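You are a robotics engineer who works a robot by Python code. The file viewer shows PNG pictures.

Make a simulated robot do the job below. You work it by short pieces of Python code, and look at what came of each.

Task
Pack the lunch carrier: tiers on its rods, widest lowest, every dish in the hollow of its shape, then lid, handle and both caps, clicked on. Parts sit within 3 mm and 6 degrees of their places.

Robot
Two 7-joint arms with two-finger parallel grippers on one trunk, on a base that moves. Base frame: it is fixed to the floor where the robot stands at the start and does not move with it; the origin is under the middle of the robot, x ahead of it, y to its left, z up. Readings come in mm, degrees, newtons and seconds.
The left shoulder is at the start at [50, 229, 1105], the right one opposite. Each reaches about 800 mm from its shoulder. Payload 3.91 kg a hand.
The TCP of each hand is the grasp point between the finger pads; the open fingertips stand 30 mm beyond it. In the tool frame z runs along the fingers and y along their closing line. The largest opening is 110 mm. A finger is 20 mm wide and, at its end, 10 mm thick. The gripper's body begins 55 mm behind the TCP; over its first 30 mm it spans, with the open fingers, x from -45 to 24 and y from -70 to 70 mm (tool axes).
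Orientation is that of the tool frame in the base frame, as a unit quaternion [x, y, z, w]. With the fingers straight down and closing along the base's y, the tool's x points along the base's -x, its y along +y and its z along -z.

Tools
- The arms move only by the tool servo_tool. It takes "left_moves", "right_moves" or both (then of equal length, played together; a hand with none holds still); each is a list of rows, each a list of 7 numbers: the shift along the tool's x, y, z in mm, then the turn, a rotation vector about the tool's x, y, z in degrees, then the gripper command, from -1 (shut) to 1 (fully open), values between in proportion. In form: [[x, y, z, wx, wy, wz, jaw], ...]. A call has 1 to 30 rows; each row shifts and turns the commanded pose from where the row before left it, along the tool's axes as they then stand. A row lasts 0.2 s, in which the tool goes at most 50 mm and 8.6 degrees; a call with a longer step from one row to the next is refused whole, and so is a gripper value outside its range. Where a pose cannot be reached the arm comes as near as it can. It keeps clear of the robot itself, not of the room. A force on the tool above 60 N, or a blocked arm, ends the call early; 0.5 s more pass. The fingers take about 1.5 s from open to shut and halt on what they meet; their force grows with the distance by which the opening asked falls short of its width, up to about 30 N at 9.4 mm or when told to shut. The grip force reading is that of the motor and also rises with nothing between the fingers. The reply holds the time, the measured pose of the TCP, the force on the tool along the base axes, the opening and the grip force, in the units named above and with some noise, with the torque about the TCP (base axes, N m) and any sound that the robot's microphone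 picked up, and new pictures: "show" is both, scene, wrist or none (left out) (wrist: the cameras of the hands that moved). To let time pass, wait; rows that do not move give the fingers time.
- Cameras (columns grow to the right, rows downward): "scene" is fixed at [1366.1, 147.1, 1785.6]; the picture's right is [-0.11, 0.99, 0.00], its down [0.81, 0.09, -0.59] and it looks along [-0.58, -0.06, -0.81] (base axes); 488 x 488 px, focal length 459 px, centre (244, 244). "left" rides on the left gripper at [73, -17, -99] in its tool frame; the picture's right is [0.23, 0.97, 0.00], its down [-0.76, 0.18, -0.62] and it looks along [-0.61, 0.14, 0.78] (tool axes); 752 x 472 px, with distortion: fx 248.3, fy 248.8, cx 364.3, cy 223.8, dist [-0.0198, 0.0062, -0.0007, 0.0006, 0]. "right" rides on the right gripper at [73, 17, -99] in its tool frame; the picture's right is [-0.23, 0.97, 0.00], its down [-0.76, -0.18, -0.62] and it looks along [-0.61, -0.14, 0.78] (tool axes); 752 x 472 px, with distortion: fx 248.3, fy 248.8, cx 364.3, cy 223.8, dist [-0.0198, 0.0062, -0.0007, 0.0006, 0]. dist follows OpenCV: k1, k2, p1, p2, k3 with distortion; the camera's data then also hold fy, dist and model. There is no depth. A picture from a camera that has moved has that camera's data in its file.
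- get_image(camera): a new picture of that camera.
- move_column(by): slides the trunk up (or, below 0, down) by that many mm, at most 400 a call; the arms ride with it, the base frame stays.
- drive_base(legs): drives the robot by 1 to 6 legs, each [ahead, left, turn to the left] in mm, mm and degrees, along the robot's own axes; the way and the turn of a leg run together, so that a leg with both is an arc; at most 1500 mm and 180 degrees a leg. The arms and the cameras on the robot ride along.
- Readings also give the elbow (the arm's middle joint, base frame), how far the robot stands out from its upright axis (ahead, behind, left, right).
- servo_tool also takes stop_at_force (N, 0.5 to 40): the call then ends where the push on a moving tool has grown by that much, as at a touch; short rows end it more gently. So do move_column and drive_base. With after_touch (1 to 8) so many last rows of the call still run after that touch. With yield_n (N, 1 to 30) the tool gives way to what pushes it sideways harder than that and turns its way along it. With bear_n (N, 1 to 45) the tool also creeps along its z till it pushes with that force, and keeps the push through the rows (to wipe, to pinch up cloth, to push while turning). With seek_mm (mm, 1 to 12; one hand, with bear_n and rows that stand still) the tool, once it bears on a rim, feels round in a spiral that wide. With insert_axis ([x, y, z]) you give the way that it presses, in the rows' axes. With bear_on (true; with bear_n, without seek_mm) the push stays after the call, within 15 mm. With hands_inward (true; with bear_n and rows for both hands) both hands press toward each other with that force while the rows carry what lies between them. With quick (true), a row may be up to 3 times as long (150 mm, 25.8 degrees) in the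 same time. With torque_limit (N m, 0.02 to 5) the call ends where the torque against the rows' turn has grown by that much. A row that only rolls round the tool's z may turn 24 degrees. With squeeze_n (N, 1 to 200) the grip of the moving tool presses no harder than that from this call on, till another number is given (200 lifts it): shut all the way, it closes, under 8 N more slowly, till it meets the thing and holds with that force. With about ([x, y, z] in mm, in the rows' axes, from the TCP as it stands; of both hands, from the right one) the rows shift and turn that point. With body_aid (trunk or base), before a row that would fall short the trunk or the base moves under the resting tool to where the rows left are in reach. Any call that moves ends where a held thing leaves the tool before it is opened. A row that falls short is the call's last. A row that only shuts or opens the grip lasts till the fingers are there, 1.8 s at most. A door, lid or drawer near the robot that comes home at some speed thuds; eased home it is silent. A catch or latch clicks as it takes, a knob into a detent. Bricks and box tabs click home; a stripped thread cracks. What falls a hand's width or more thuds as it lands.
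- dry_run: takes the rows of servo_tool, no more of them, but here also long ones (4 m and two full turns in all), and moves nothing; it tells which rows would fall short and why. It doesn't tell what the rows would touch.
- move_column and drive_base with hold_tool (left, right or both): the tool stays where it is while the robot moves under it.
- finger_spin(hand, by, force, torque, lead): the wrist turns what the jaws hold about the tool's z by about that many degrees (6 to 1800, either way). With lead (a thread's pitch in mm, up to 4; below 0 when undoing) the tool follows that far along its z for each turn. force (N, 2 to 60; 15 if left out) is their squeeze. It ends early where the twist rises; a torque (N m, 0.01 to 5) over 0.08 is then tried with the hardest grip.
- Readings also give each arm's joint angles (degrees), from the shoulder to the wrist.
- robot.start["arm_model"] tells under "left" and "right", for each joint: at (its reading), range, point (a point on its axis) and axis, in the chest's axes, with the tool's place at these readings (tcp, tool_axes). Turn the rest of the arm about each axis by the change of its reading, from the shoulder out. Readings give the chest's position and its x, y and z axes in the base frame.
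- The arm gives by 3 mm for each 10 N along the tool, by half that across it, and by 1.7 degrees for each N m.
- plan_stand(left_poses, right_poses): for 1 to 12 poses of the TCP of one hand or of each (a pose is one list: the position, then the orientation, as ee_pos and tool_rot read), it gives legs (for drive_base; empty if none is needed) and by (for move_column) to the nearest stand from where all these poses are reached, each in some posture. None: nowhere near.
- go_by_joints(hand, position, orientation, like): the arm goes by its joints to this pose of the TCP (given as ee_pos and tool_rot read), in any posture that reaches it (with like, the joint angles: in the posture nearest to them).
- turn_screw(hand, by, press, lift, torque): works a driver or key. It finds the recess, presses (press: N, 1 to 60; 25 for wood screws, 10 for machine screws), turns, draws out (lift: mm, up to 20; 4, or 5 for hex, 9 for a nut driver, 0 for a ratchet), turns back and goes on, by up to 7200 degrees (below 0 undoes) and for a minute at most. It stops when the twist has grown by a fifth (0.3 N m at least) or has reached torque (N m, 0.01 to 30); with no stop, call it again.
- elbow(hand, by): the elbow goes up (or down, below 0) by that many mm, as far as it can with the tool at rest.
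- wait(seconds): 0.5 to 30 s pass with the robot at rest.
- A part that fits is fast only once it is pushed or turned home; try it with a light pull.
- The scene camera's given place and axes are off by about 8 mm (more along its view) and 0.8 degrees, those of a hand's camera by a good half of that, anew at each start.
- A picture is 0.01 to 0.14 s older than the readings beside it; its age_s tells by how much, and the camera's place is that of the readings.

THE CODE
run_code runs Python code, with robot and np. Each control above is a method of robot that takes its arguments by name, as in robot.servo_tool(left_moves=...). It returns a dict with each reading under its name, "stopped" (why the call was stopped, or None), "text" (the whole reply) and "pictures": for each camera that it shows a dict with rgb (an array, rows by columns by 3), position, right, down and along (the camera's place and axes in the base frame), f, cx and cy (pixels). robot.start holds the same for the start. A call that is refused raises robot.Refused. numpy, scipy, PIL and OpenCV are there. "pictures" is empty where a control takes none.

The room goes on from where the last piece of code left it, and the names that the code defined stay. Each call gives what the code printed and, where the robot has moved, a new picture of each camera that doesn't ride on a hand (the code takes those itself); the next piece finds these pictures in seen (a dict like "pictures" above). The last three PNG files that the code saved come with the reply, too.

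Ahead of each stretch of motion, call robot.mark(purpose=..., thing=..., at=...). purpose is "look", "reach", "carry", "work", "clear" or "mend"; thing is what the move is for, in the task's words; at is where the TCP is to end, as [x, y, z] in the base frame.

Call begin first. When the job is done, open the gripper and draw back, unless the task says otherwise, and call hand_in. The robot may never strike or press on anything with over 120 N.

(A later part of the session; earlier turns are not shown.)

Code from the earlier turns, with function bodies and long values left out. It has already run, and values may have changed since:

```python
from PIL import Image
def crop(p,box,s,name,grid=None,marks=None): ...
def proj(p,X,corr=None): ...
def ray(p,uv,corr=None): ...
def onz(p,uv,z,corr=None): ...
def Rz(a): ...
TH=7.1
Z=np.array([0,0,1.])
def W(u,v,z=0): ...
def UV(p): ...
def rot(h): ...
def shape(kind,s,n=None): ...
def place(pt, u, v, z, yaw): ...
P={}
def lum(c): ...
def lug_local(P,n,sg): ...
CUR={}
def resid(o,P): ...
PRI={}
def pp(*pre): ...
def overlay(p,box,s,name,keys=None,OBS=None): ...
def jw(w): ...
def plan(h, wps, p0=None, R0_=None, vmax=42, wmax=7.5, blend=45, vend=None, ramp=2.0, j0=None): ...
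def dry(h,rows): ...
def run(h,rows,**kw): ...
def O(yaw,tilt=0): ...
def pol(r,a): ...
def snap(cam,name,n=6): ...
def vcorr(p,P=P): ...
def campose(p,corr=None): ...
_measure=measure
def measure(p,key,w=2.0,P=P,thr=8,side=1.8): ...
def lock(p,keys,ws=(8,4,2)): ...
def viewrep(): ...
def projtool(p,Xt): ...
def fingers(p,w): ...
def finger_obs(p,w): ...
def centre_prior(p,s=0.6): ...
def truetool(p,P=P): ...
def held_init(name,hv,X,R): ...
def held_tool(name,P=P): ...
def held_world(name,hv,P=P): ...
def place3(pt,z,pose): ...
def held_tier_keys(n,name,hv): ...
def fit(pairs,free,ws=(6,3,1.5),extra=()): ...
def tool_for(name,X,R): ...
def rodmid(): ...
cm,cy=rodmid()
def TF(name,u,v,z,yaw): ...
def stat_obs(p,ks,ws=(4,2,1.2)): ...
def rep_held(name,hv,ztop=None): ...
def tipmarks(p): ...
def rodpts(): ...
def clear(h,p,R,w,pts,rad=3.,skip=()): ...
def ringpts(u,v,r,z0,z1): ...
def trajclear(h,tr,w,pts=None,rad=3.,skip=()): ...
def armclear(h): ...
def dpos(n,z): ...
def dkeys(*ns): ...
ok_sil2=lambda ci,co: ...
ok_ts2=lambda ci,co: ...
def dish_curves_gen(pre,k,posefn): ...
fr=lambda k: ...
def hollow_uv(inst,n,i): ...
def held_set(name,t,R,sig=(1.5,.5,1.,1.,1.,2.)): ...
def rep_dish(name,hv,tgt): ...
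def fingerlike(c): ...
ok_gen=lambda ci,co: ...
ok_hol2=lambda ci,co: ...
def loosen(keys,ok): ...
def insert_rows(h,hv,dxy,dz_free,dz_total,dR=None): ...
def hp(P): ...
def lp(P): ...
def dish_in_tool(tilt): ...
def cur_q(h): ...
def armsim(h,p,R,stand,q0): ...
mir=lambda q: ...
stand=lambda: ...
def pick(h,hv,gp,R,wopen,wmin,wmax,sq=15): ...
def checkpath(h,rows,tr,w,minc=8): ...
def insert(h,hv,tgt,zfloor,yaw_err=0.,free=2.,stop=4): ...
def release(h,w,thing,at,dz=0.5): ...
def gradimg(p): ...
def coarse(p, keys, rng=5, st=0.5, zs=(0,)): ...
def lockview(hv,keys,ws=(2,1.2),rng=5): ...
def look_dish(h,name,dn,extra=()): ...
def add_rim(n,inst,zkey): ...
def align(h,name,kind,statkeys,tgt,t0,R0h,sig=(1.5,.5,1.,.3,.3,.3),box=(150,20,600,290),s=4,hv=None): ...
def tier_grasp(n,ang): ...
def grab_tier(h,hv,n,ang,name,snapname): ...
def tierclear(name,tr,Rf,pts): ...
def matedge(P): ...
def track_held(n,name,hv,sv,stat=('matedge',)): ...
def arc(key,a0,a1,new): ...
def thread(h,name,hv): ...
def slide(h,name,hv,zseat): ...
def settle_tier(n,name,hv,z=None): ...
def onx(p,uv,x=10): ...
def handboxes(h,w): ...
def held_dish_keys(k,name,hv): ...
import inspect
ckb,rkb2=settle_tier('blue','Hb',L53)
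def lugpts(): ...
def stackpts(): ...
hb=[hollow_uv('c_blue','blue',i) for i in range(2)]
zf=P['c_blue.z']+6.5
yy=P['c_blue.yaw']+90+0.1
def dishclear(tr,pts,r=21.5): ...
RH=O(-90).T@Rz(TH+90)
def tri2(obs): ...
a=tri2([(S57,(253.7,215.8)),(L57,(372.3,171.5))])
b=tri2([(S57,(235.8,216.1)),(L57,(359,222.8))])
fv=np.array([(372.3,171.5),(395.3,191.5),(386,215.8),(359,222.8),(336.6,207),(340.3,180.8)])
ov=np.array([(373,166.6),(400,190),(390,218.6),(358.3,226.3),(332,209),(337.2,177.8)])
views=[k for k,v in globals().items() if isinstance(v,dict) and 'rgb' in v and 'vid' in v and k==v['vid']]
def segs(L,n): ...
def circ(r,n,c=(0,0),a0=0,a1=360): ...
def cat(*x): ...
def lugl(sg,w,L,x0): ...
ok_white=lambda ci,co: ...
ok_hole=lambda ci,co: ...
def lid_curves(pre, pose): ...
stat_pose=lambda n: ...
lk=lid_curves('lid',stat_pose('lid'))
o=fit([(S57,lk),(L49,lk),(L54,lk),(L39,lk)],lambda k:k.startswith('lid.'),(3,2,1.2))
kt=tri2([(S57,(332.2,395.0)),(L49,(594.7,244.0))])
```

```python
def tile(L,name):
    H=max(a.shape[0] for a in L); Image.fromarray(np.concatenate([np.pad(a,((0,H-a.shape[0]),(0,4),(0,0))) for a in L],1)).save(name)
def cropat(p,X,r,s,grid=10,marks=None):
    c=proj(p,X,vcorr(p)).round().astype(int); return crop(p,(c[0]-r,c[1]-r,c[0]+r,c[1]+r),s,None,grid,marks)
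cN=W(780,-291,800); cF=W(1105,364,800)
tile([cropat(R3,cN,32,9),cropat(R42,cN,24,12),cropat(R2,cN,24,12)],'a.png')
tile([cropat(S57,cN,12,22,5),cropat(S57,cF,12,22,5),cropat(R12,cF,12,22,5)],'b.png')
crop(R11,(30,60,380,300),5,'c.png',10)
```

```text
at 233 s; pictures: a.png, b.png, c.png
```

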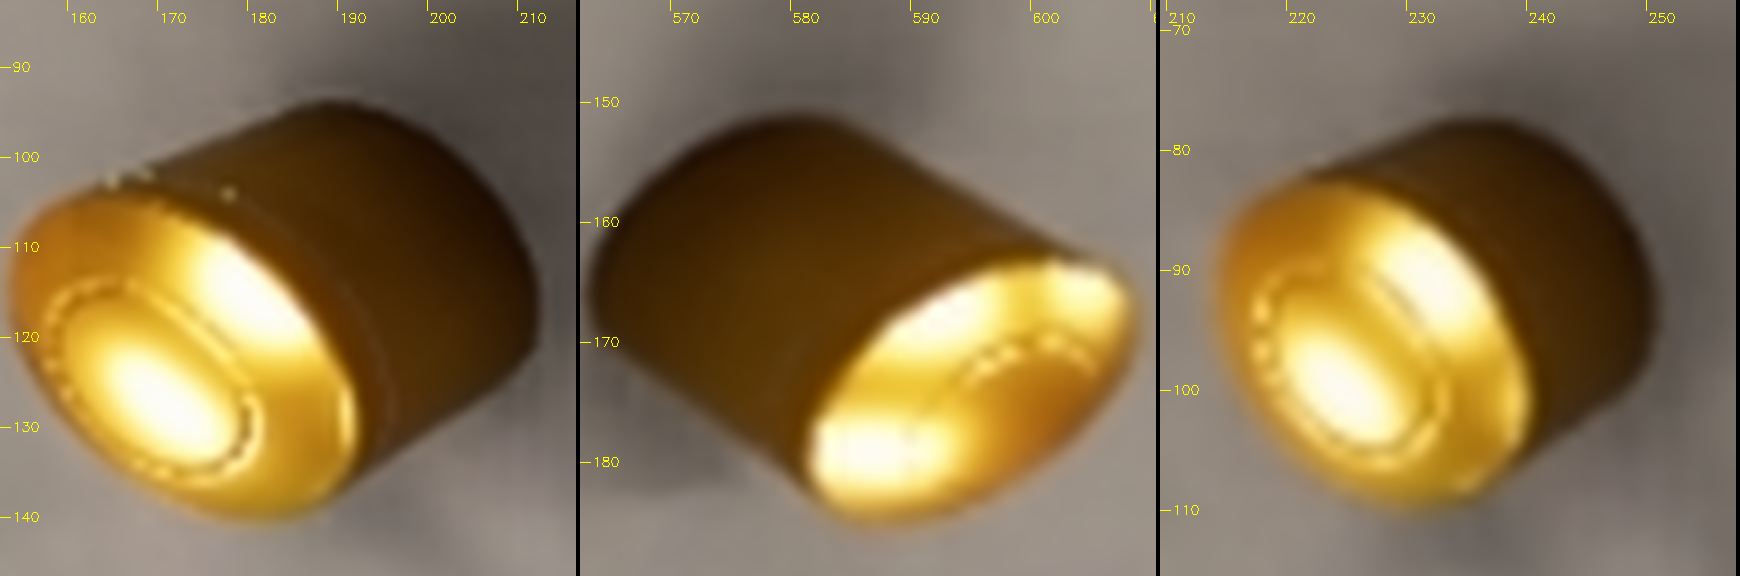

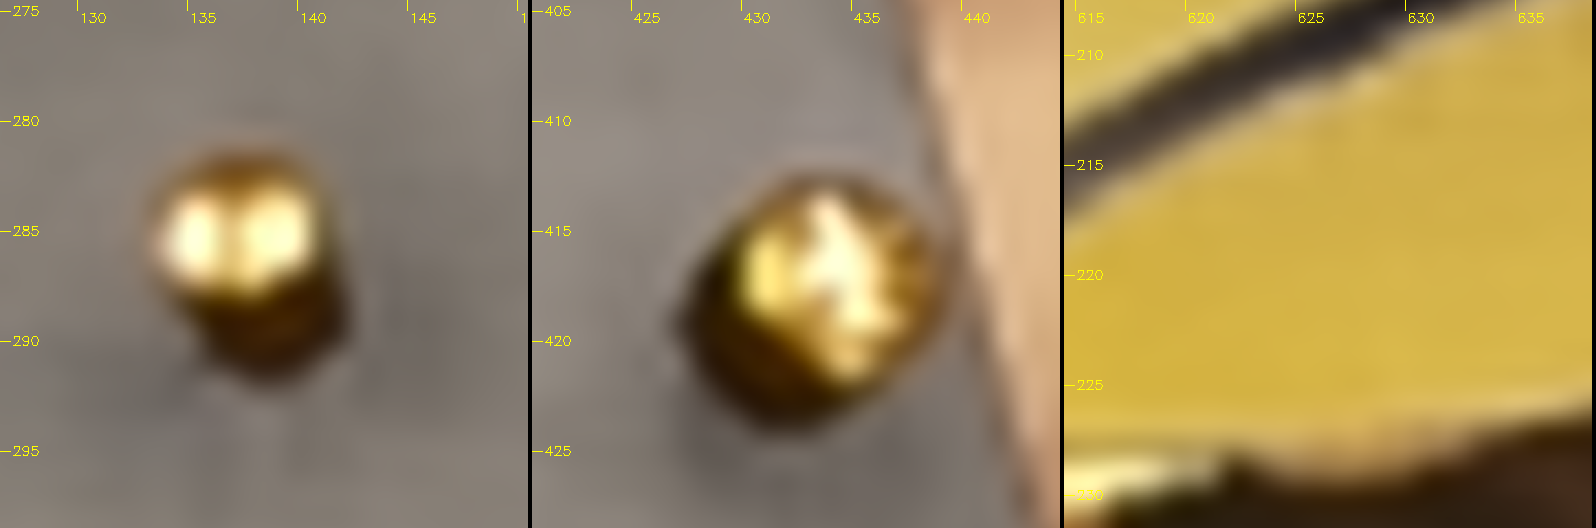

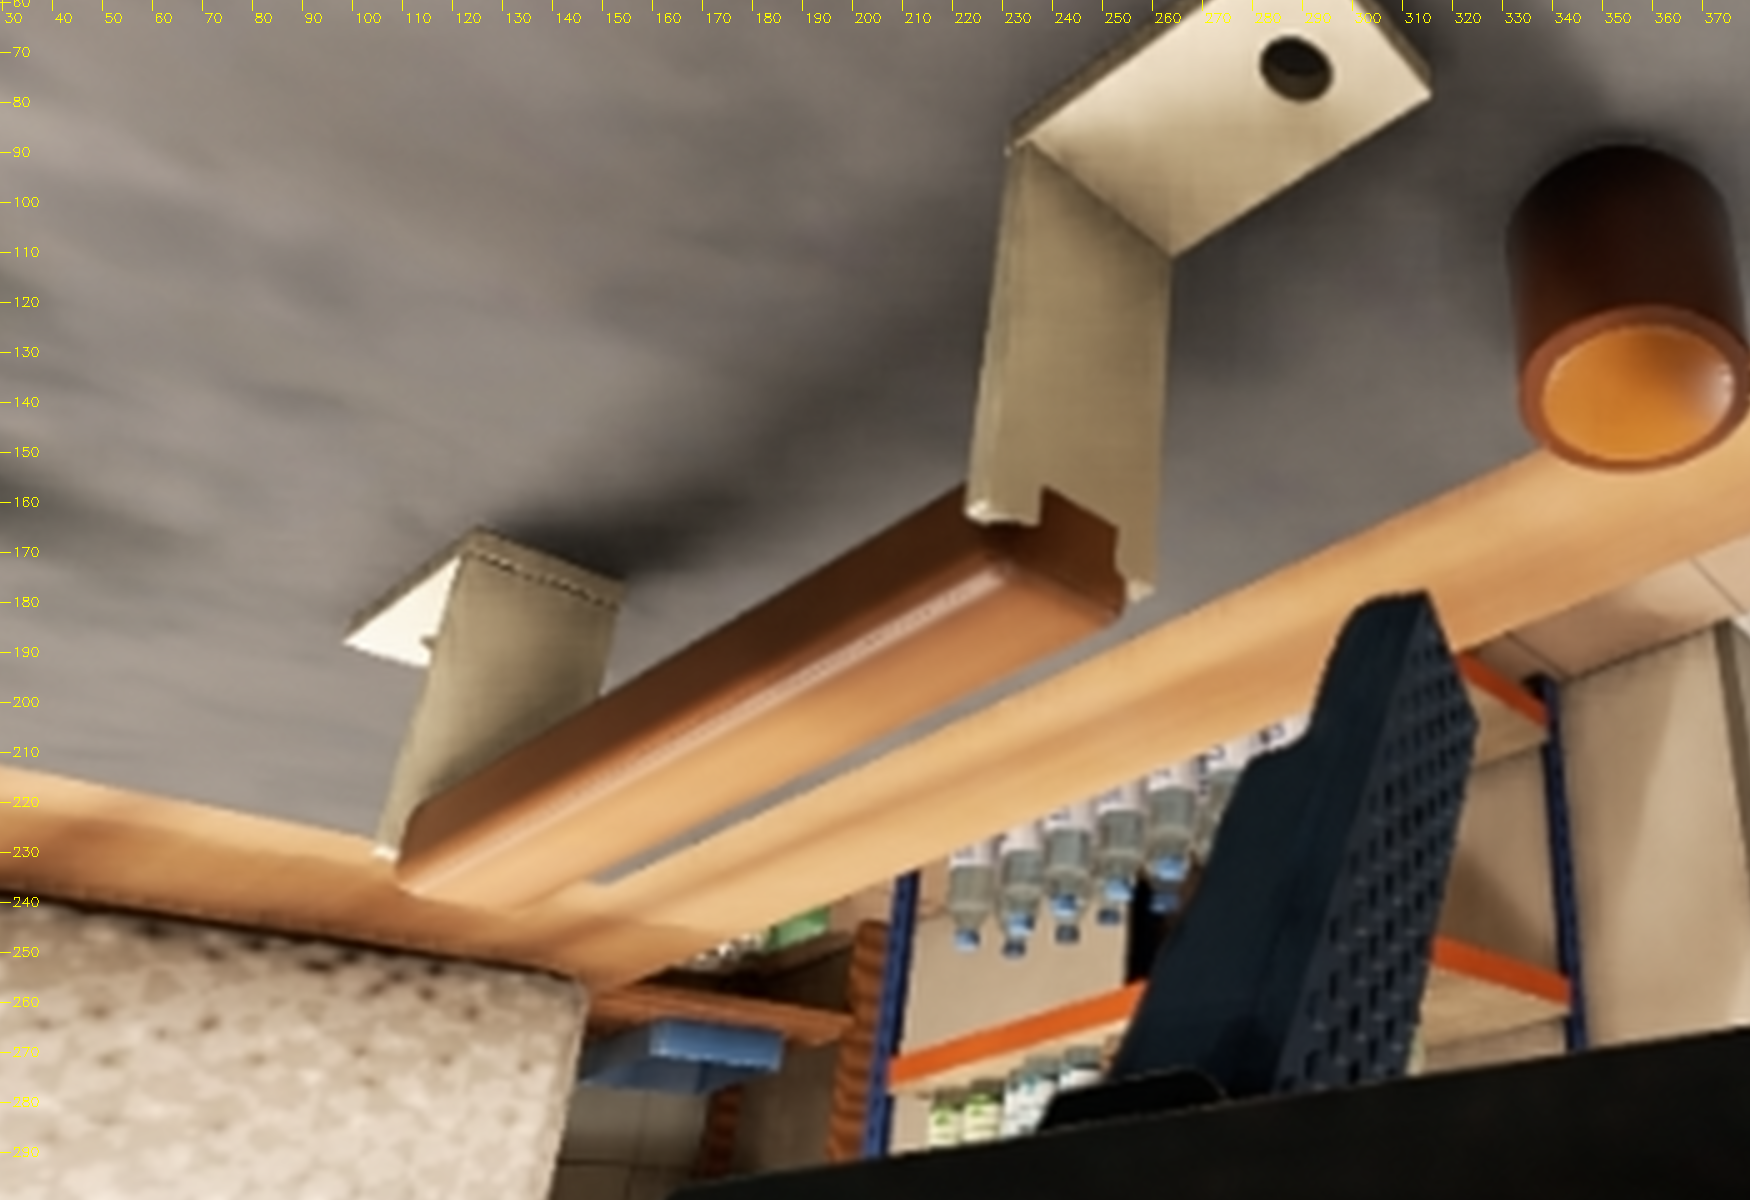

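```python
ok_cap=lambda ci,co:(ci[:,0]>1.25*ci[:,2]+3)&(co[:,0]<1.3*co[:,2]+6)&(~fingerlike(co))
def cap_curves(pre,pose,view,ok=ok_cap,m='cap'):
    tcam=campose(view,vcorr(view))[0]; pre=f"{pre}@{view['vid']}"
    CUR[pre+'.bot']=(lambda P:place3(circ(P[m+'.R'],28),0,pose(P)),ok,1)
    CUR[pre+'.sh']=(lambda P:place3(circ(P[m+'.R'],28),P[m+'.H'],pose(P)),ok,-1)
    def side(P):
        X,R=pose(P); c=R.T@(tcam-X); a0=np.arctan2(c[1],c[0]); da=np.arccos(P[m+'.R']/np.hypot(c[0],c[1])); zs=np.linspace(2.5,P[m+'.H']-2.5,7); out=[];N=[]
        for s in (1,-1):
            n=np.array([np.cos(a0+s*da),np.sin(a0+s*da),0]); out+=[n*P[m+'.R']+[0,0,z] for z in zs]; N+=[n]*len(zs)
        return np.array(out)@R.T+X,np.tile(R[:,2],(14,1)),np.array(N)@R.T
    CUR[pre+'.side']=(lambda P:side(P)[:2],ok,0,lambda P,t:side(P)[2])
    return [pre+x for x in ('.bot','.sh','.side')]
P.update({'cap.R':10.,'cap.H':22.,'capN.u':780.,'capN.v':-291.,'capF.u':1105.,'capF.v':364.})
cap_pose=lambda n:(lambda P:(W(P[n+'.u'],P[n+'.v'],P['zmat']),np.eye(3)))
prs=[(v,cap_curves('capN',cap_pose('capN'),v)) for v in (R3,R42,R2,R7,S57)]
o=fit(prs,lambda k:k.startswith(('cap.','capN')),(4,3,2,1.2)); print([(x['p']['vid'],x['key'][-4:],len(x['idx']),(resid(x,P).mean()*.35).round(2)) for x in o])
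kF=cap_curves('capF',cap_pose('capF'),S57); o2=fit([(S57,kF)],lambda k:k.startswith('capF'),(2,1.2)); pp('cap')
def cropm(p,X,r,s,keys): return cropat(p,X,r,s,10,[proj(p,CUR[k][0](P)[0],vcorr(p)) for k in keys])
tile([cropm(R3,cN,32,9,prs[0][1]),cropm(R42,cN,24,12,prs[1][1]),cropm(S57,cF,12,22,kF)],'a.png')
t_=tri2([(R3,(169.5,125)),(R2,(225.5,98.3))]); print('cap top',UV(t_),t_[2],[ (z,UV(onz(R3,np.array([169.5,125]),z,vcorr(R3))).round(1)) for z in (812,814,816)])
# handle
def han_curves(pre,pose):
    # origin on the feet's top face
    ks=[]
    for sg in (1,-1):
        CUR[f'{pre}.lug{sg}']=(lambda P,sg=sg:place3(lugl(sg,P['han.w'],P['han.L'],78),0,pose(P)),ok_white2)
        CUR[f'{pre}.hole{sg}']=(lambda P,sg=sg:place3(circ(P['han.rh'],12,(sg*P['han.a'],0)),0,pose(P)),ok_hole); ks+=[f'{pre}.lug{sg}',f'{pre}.hole{sg}']
    return ks
ok_white2=lambda ci,co:(lum(ci)>150)&(lum(ci)-lum(co)>30)&(~fingerlike(co))
P.update({'han.u':1054.6,'han.v':-262.8,'han.z':792.1,'han.yaw':90.,'han.w':11.,'han.L':114.7,'han.a':104.,'han.rh':4.3})
hk=han_curves('han',stat_pose('han'))
o=fit([(S57,hk)],lambda k:k in('han.u','han.v','han.yaw','han.w','han.L'),(3,2,1.2)); pp('han')
overlay(R11,(30,20,380,300),4,'c.png',hk,o); overlay(S57,(75,375,200,415),14,'b.png',hk,o)
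```

```text
fit (171, 0.6350268782855056)
[('R3', '.bot', 11, np.float64(-0.6)), ('R3', '3.sh', 15, np.float64(0.12)), ('R3', 'side', 14, np.float64(0.33)), ('R42', '.bot', 13, np.float64(-0.61)), ('R42', '2.sh', 9, np.float64(-0.58)), ('R42', 'side', 14, np.float64(0.23)), ('R2', '.bot', 11, np.float64(-0.4)), ('R2', '2.sh', 13, np.float64(0.45)), ('R2', 'side', 13, np.float64(0.1)), ('R7', '.bot', 7, np.float64(-0.54)), ('R7', '7.sh', 6, np.float64(0.41)), ('R7', 'side', 6, np.float64(-0.45)), ('S57', '.bot', 12, np.float64(-0.14)), ('S57', '7.sh', 13, np.float64(0.27)), ('S57', 'side', 14, np.float64(0.43))]
fit (32, 0.21653729492690266)
{'cap.R': 9.11, 'cap.H': 20.38, 'capN.u': 779.99, 'capN.v': -292.47, 'capF.u': 1106.85, 'capF.v': 363.5}
cap top [ 780.14 -292.87] 812.4151016310127 [(812, array([ 779.9, -293.1])), (814, array([ 780.3, -291.6])), (816, array([ 780.8, -290. ]))]
fit (74, 0.1321161358659914)
{'han.u': 1054.48, 'han.v': -263.02, 'han.yaw': 89.95, 'han.t': 3.0, 'han.z': 792.1, 'han.w': 11.03, 'han.L': 114.69, 'han.a': 104.0, 'han.rh': 4.3}
at 233 s; pictures: a.png, c.png, b.png
```

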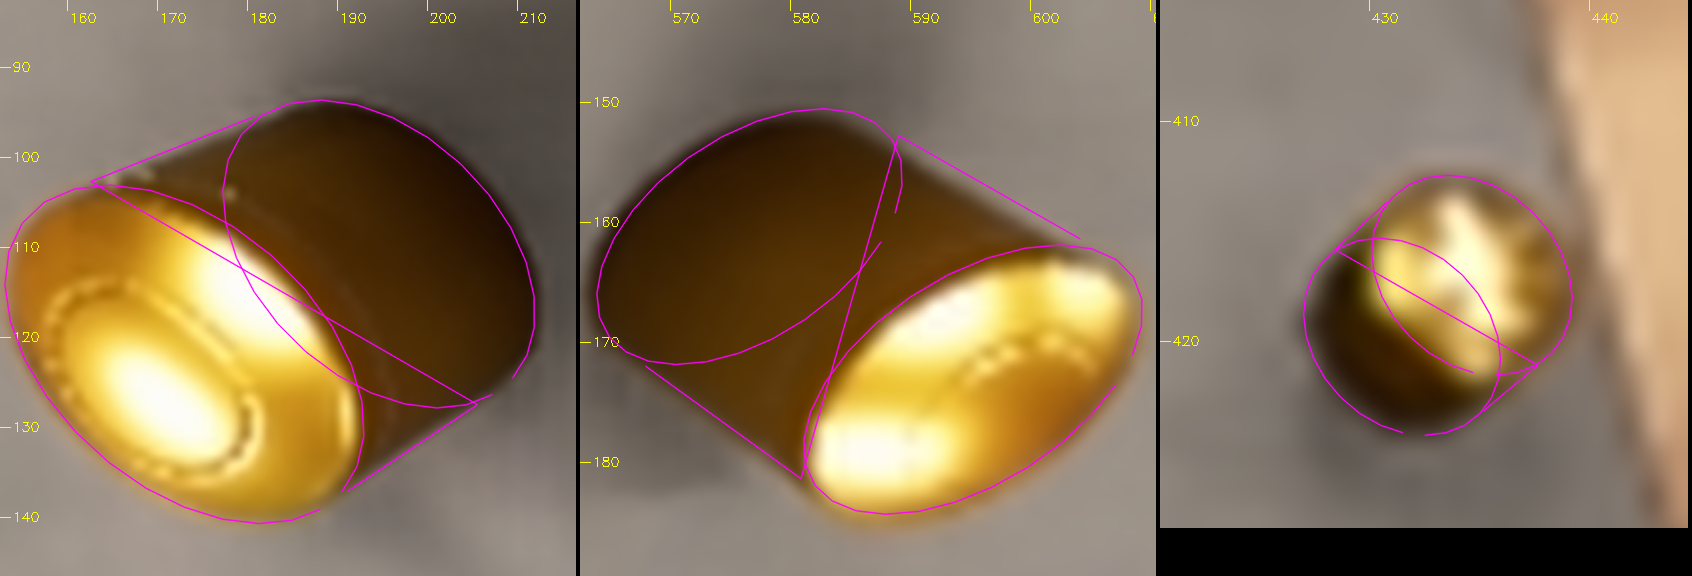

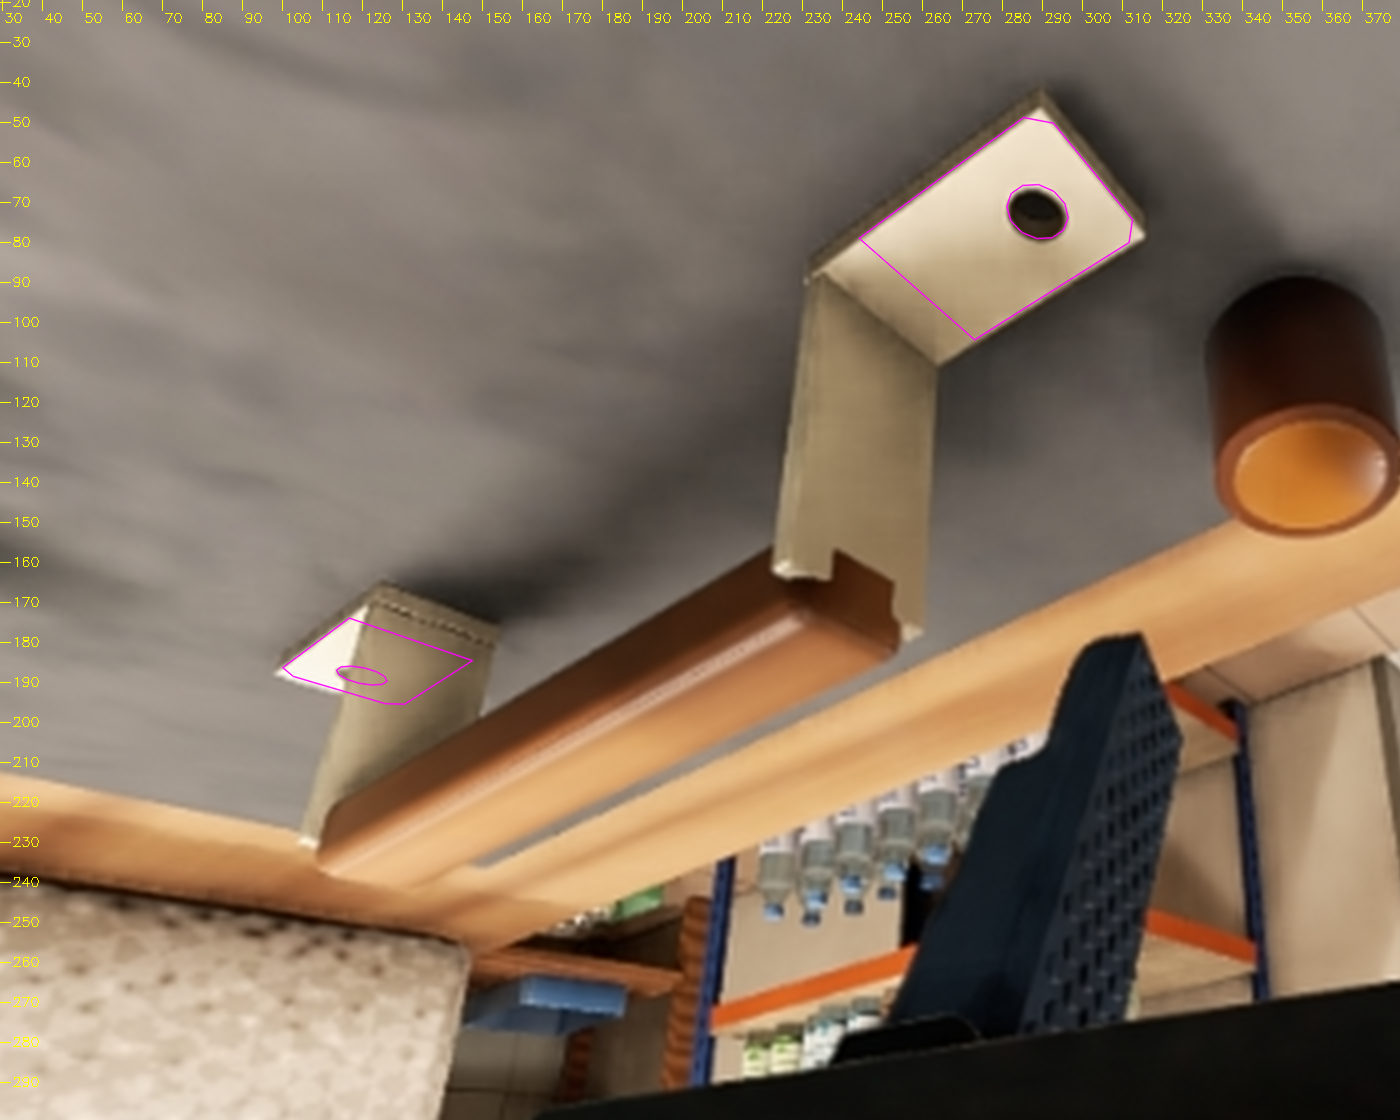

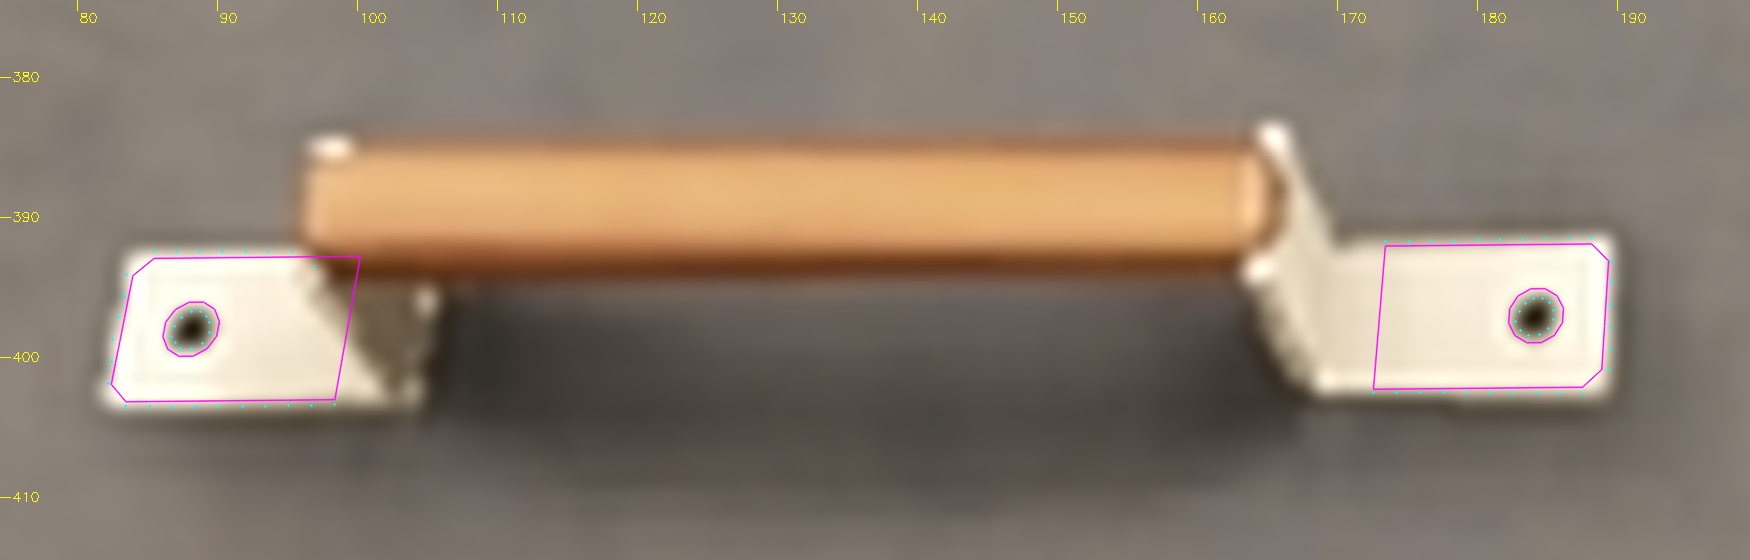

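```python
def grip_pose(u,v,zlow,yaw,tilt,xo=3.):
    # vertical axis (u,v) passes the finger tip at tool x=xo; lowest finger corner at zlow
    R=O(yaw,tilt); tip=W(u,v,zlow+(10-xo)*abs(np.sin(np.radians(tilt)))); return tip-R@np.array([xo,0,30.]),R
qL=cur_q('left')
for st_ in [(243,150,-55,1168),(243,180,-60,1168),(243,200,-60,1168),(243,200,-50,1168),(243,170,-45,1168)]:
    print(st_)
    for tl in (15,22):
        p_,R_=grip_pose(1063.4,156.4,802,0,tl); q=armsim('left',p_,R_,st_,np.array([80,10,-100,30,95,-60,10.]))
        p_,R_=grip_pose(*cm,984,0,tl); q=armsim('left',p_,R_,st_,np.array([90,50,-100,120,95,-80,30.]))
    for tl in (30,38):
        p_,R_=grip_pose(1106.8,363.5,792,12,tl); q=armsim('left',p_,R_,st_,np.array([80,30,-100,30,95,-50,10.]))
print('cabinet foot',UV(onz(S57,np.array([[60,160],[200,160],[350,160],[450,160]]),0)[1]),UV(onz(S57,np.array([[350,160.]]),0)[0]),'counter edge',UV(onz(S57,np.array([[400,38.]]),900)[0]),'table corner',UV(onz(S57,np.array([[399,219.]]),787)[0]))
```

```text
(243, 150, -55, 1168)
[  76.   67. -104.   46.   96.  -55.   37.] 0.0 elb [764. 288.] 1130.0 clr [207, 225] d 577.0
[101.  54. -97. 119.  84. -96. 119.] 0.0 elb [767. 218.] 1204.0 clr [202, 159] d 344.0
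[  77.   71. -106.   57.   84.  -48.   49.] 0.0 elb [760. 312.] 1136.0 clr [223, 228] d 554.0
[ 100.   52.  -97.  122.   78. -100.  124.] 0.0 elb [766. 205.] 1201.0 clr [194, 154] d 331.0
[  66.   81. -109.   44.  101.  -32.   36.] 0.0 elb [741. 367.] 1135.0 clr [251, 304] d 581.0
[  66.   85. -111.   54.   76.  -25.   62.] 0.0 elb [734. 384.] 1142.0 clr [260, 311] d 562.0
(243, 180, -60, 1168)
[  76.   71. -105.   49.   95.  -54.   40.] 0.0 elb [772. 298.] 1135.0 clr [217, 234] d 572.0
[101.  57. -97. 118.  84. -97. 120.] 0.0 elb [773. 215.] 1202.0 clr [202, 158] d 350.0
[  76.   76. -106.   60.   83.  -48.   52.] 0.0 elb [768. 320.] 1140.0 clr [231, 234] d 549.0
[ 100.   54.  -97.  121.   78. -101.  125.] 0.0 elb [771. 202.] 1200.0 clr [194, 154] d 337.0
[  66.   87. -112.   49.  100.  -30.   42.] 0.0 elb [749. 378.] 1146.0 clr [260, 317] d 572.0
[  66.   89. -114.   58.   72.  -24.   69.] 0.0 elb [743. 392.] 1152.0 clr [267, 320] d 553.0
(243, 200, -60, 1168)
[  76.   69. -105.   47.   95.  -55.   41.] 0.0 elb [773. 303.] 1132.0 clr [224, 236] d 575.0
[101.  53. -98. 114.  84. -96. 120.] 0.0 elb [770. 217.] 1205.0 clr [207, 159] d 367.0
[  77.   73. -106.   58.   83.  -49.   54.] 0.0 elb [771. 326.] 1138.0 clr [239, 237] d 553.0
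[ 100.   51.  -97.  116.   78. -100.  124.] 0.0 elb [768. 204.] 1202.0 clr [199, 155] d 355.0
[  67.   86. -111.   50.   94.  -32.   47.] 0.0 elb [751. 394.] 1145.0 clr [274, 328] d 569.0
[  66.   88. -112.   59.   69.  -27.   72.] 0.0 elb [745. 407.] 1150.0 clr [280, 328] d 551.0
(243, 200, -50, 1168)
[  76.   48. -102.   31.   96.  -58.   35.] 0.0 elb [755. 287.] 1112.0 clr [210, 216] d 599.0
[101.  38. -98. 104.  85. -93. 115.] 0.0 elb [747. 227.] 1215.0 clr [222, 163] d 408.0
[  78.   55. -106.   46.   86.  -51.   49.] 0.0 elb [758. 319.] 1123.0 clr [240, 228] d 577.0
[100.  36. -98. 107.  78. -97. 120.] 0.0 elb [744. 216.] 1211.0 clr [213, 159] d 396.0
[  71.   71. -108.   44.   88.  -38.   47.] 0.0 elb [742. 407.] 1123.0 clr [296, 331] d 581.0
[  69.   74. -106.   54.   66.  -33.   68.] 0.0 elb [735. 426.] 1126.0 clr [306, 333] d 562.0
(243, 170, -45, 1168)
[  76.   42. -101.   24.   97.  -59.   29.] 0.0 elb [743. 265.] 1104.0 clr [186, 196] d 605.0
[101.  36. -98. 105.  85. -92. 114.] 0.0 elb [740. 229.] 1216.0 clr [223, 164] d 402.0
[  78.   50. -106.   42.   87.  -51.   45.] 0.0 elb [747. 306.] 1119.0 clr [227, 218] d 583.0
[100.  34. -97. 108.  78. -96. 118.] 0.0 elb [738. 219.] 1211.0 clr [214, 160] d 389.0
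[  71.   64. -106.   37.   92.  -38.   39.] 0.0 elb [732. 387.] 1112.0 clr [281, 313] d 591.0
[  70.   69. -106.   49.   70.  -32.   61.] 0.0 elb [725. 411.] 1118.0 clr [295, 322] d 573.0
cabinet foot [-520.79 -267.19] [-506.7   568.29] counter edge [-176.69  537.44] table corner [561.18 409.76]
at 233 s; pictures: none, as the robot has not moved
```

```python
p1,R1_=truetool(L57); p1=p1+W(0,0.8)-Z*.5
park=W(885,157,965)
rows,tr=plan('left',[(p1+Z*52,None,45,25),(W(770,20,1062),O(-62,4),40),(W(850,125,1020),O(-15,12),40),(park,O(0,15),40)],p1,R1_,vmax=42,blend=[22,45,40],j0=jw(45))
checkpath('left',rows,tr,45); c=trajclear('left',tr[3:],45,stackpts(),0); print(c); assert c[0]>12
robot.mark(purpose='clear',thing='left hexagon (black/orange) dish',at=(p1+Z*52).tolist())
Rn=rot('left'); r=run('left',[[*map(float,Rn.T@(W(0,0.8)-Z*.5)),0,0,0,jw(45)],[0,0,0,0,0,0,jw(45)]])
robot.mark(purpose='reach',thing='lid',at=park.tolist())
r=run('left',rows)
sv=snap('scene','S58',10)
# check of the placed hexagon: fit its top in the scene picture
P.update({'hexP.u':float(hb[1][0]),'hexP.v':float(hb[1][1]),'hexP.z':zf,'hexP.yaw':90.}); PRI['hexP.u']=(hb[1][0],0.6); PRI['hexP.v']=(hb[1][1],1.)
kk=dish_curves_gen('hexP','hex',stat_pose('hexP')); loosen(kk,ok_gen); o=fit([(sv,kk[:1])],lambda k:k.startswith('hexP.'),(2,1.2)); pp('hexP'); print(zf)
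overlay(sv,(195,185,270,245),18,'a.png',kk[:1],o)
```

```text
17 every row is in reach (48.3, 't-', [728.0, -2.0], 1049)
arm clr [248, 144] [ 92.  28. -99.  62.  87. -72.  35.]
(36.4, 't+', [708.0, -12.0], 1042)
["left joints allow a turn about the tool's z of: [150.0, -190.0]"]
left uv [688.8 -22.7] z 984.5 yaw -90.13 zaxis [0.001, -0.001, -1.0] F [0.4, -0.8, 0.7] M [-0.03, -0.01, 0.0] w 45.2 0.0 q [95.5, 19.8, -95.8, 95.2, 94.8, -85.6, -15.5] elb [591. 259.] 1196.1 stop None t 233.4
["left joints allow a turn about the tool's z of: [200.0, -130.0]"]
left uv [883.3 154.4] z 962.9 yaw 0.15 zaxis [0.254, 0.028, -0.967] F [0.1, -0.6, 0.0] M [0.01, 0.01, -0.04] w 40.1 0.0 q [92.1, 28.6, -98.3, 63.1, 86.5, -72.0, 35.9] elb [574. 304.] 1178.3 stop None t 237.2
fit (30, 0.11249523592388411)
{'hexP.u': 690.15, 'hexP.v': -23.05, 'hexP.z': 932.91, 'hexP.yaw': 88.91}
933.7666743477821
at 237 s; pictures: scene, a.png
```

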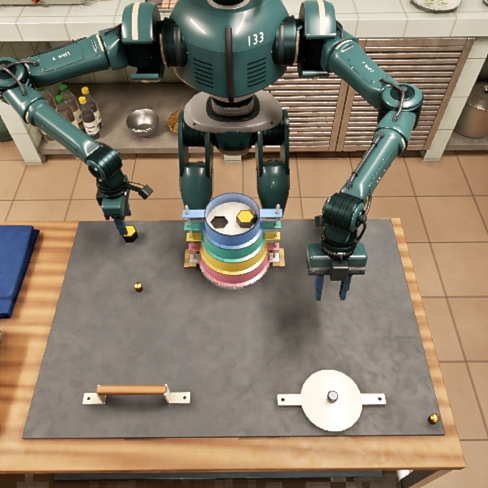

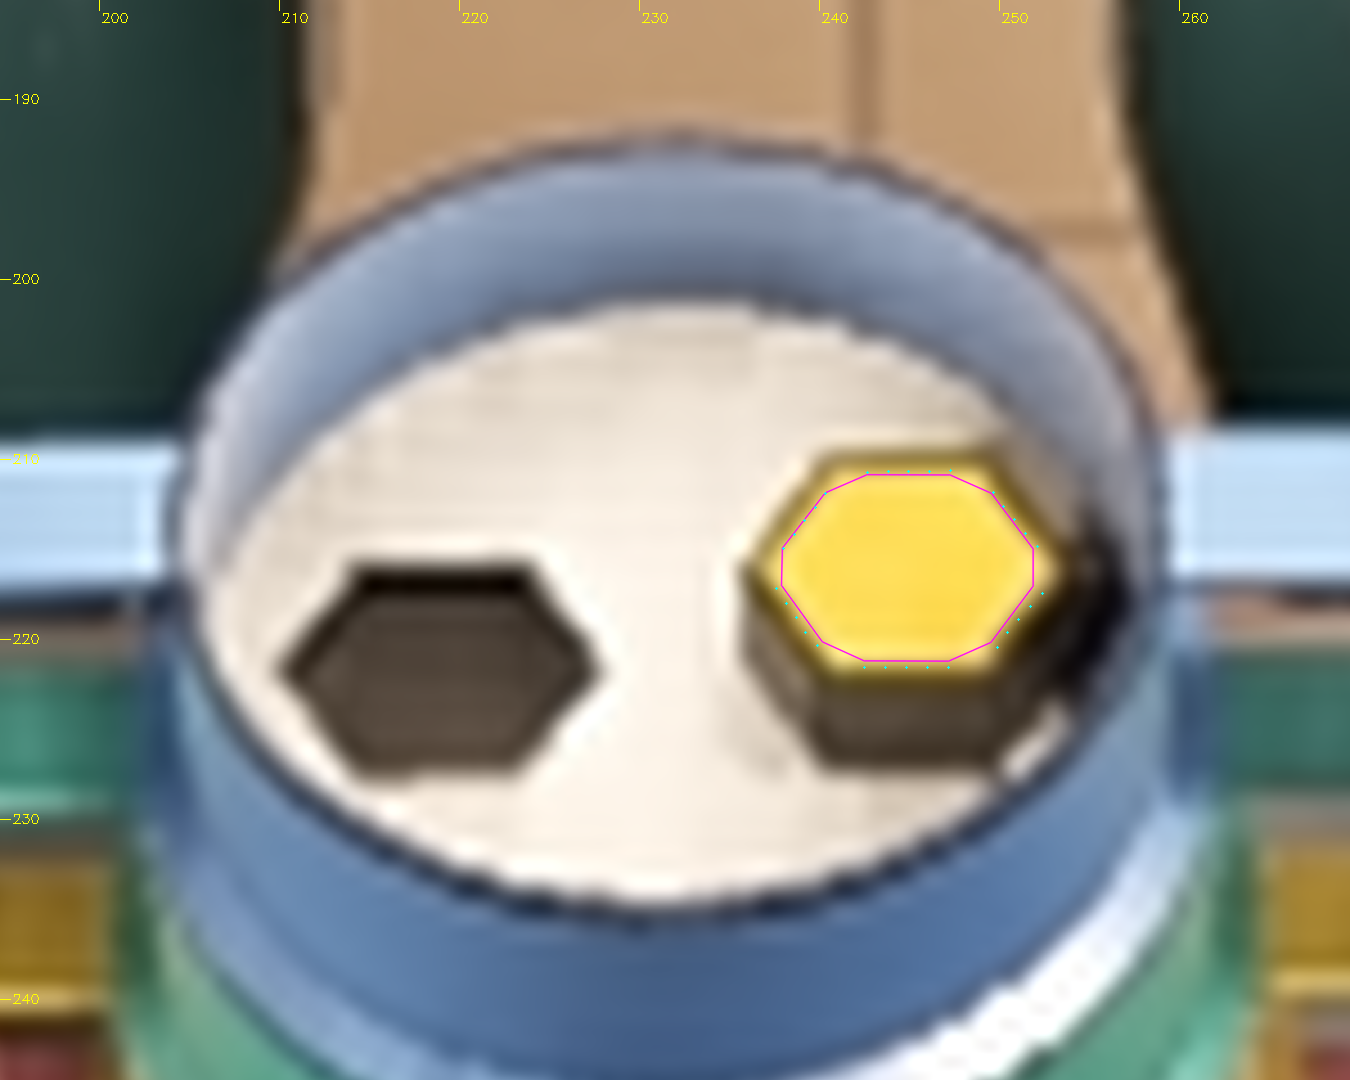

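```python
P['hex.H']=28.7
hv,o=look_dish('right','R58','hexR')
gp=dpos('hexR',P['zmat']+43.5); Rd=O(-90+P['hexR.yaw']-90); Rs=O(-90+yy); seat=W(*hb[0],zf+43.5)
wps=[(gp+Z*60+W(0,0),None,None,22),(W(622,-290,1000),Rs),(W(660,-170,1072),None),(W(*hb[0],1066),None,None,34),(seat+Z*19,None,None,22)]
rows,tr=plan('right',wps,gp,Rd,vmax=42,blend=[25,55,45,30],j0=-1); checkpath('right',rows,tr,37); print(trajclear('right',tr[:-3],37,stackpts(),0),dishclear(tr[:-3],stackpts())); assert dishclear(tr,rodpts())>15
robot.mark(purpose='reach',thing='right hexagon (black/orange) dish',at=gp.tolist())
pick('right',R58,gp,Rd,47,33,40,sq=22)
hv=snap('right','R59'); crop(hv,(280,110,450,260),5,'b.png',10)
rows,tr=plan('right',wps,gp,Rd,vmax=42,blend=[25,55,45,30])
robot.mark(purpose='carry',thing='right hexagon (black/orange) dish',at=seat.tolist())
r=run('right',rows)
hv=align('right','R60','hex',[ckb[0]]+rkb2,hb[0],[0,0,43.5],RH,sig=(1.5,.5,2.5,.3,.4,1.0),box=(230,30,530,280),s=5.5); print(yy+90)
crop(hv,(280,110,450,260),5,'c.png',10)
```

```text
R58 cam off [ 75.78  16.1  -96.48] [ 0.02  0.11 -0.14]
fit (70, 0.2211049817850193)
coarse [0.5 0.  1. ] tool [ 613.1  -339.01] 875.16 -89.99 sd [np.float64(0.15), np.float64(0.17), np.float64(0.29)]
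17 every row is in reach (27.9, 't+', [657.0, -179.0], 1063)
arm clr [258, 151] [ 99.  19. -98.  95. -81.  84. -15.]
(30.9, 't+', [657.0, -179.0], 1063) 19.6
pick clr (96.1, 'cam', [614.0, -338.0], 846)
["right joints allow a turn about the tool's z of: [200.0, -140.0]"]
right uv [ 613.3 -338.3] z 833.4 yaw -90.45 zaxis [-0.002, -0.006, -1.0] F [-0.9, 1.0, 0.0] M [0.03, 0.0, -0.02] w 37.4 20.0 q [83.2, 64.2, -110.9, 116.8, -105.8, 67.8, -33.0] elb [ 449. -555.] 1143.0 stop None t 239.3
R59 cam off [ 75.74  18.95 -98.58] [-0.08  0.16 -0.06]
["right joints allow a turn about the tool's z of: [190.0, -150.0]"]
right uv [688.1 -83.3] z 996.1 yaw -90.45 zaxis [-0.002, -0.006, -1.0] F [0.0, 0.1, -1.3] M [-0.01, 0.0, -0.03] w 37.0 19.5 q [98.3, 18.8, -97.6, 94.4, -82.4, 84.8, -14.6] elb [ 595. -366.] 1209.4 stop None t 243.1
R60 cam off [ 74.39  18.49 -98.37] [-0.02  0.13 -0.02]
fit (81, 0.26145192833296055)
coarse [-1.5 -2.5 -1. ] tool [690.32 -80.84] 996.57 -90.42 sd [np.float64(0.13), np.float64(0.13), np.float64(0.06)]
fit (50, 0.43973610740881397)
in hand [ 2.07  0.38 42.56] [0.03, 0.92, -0.25] dish [690.61 -78.91] 954.0 axis [0.005, -0.012, 1.0] yaw 89.83 off [0.6  5.13] tool [690.32 -80.84] 996.57
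89.96356716646986
at 243 s; pictures: scene, b.png, a.png, c.png
```

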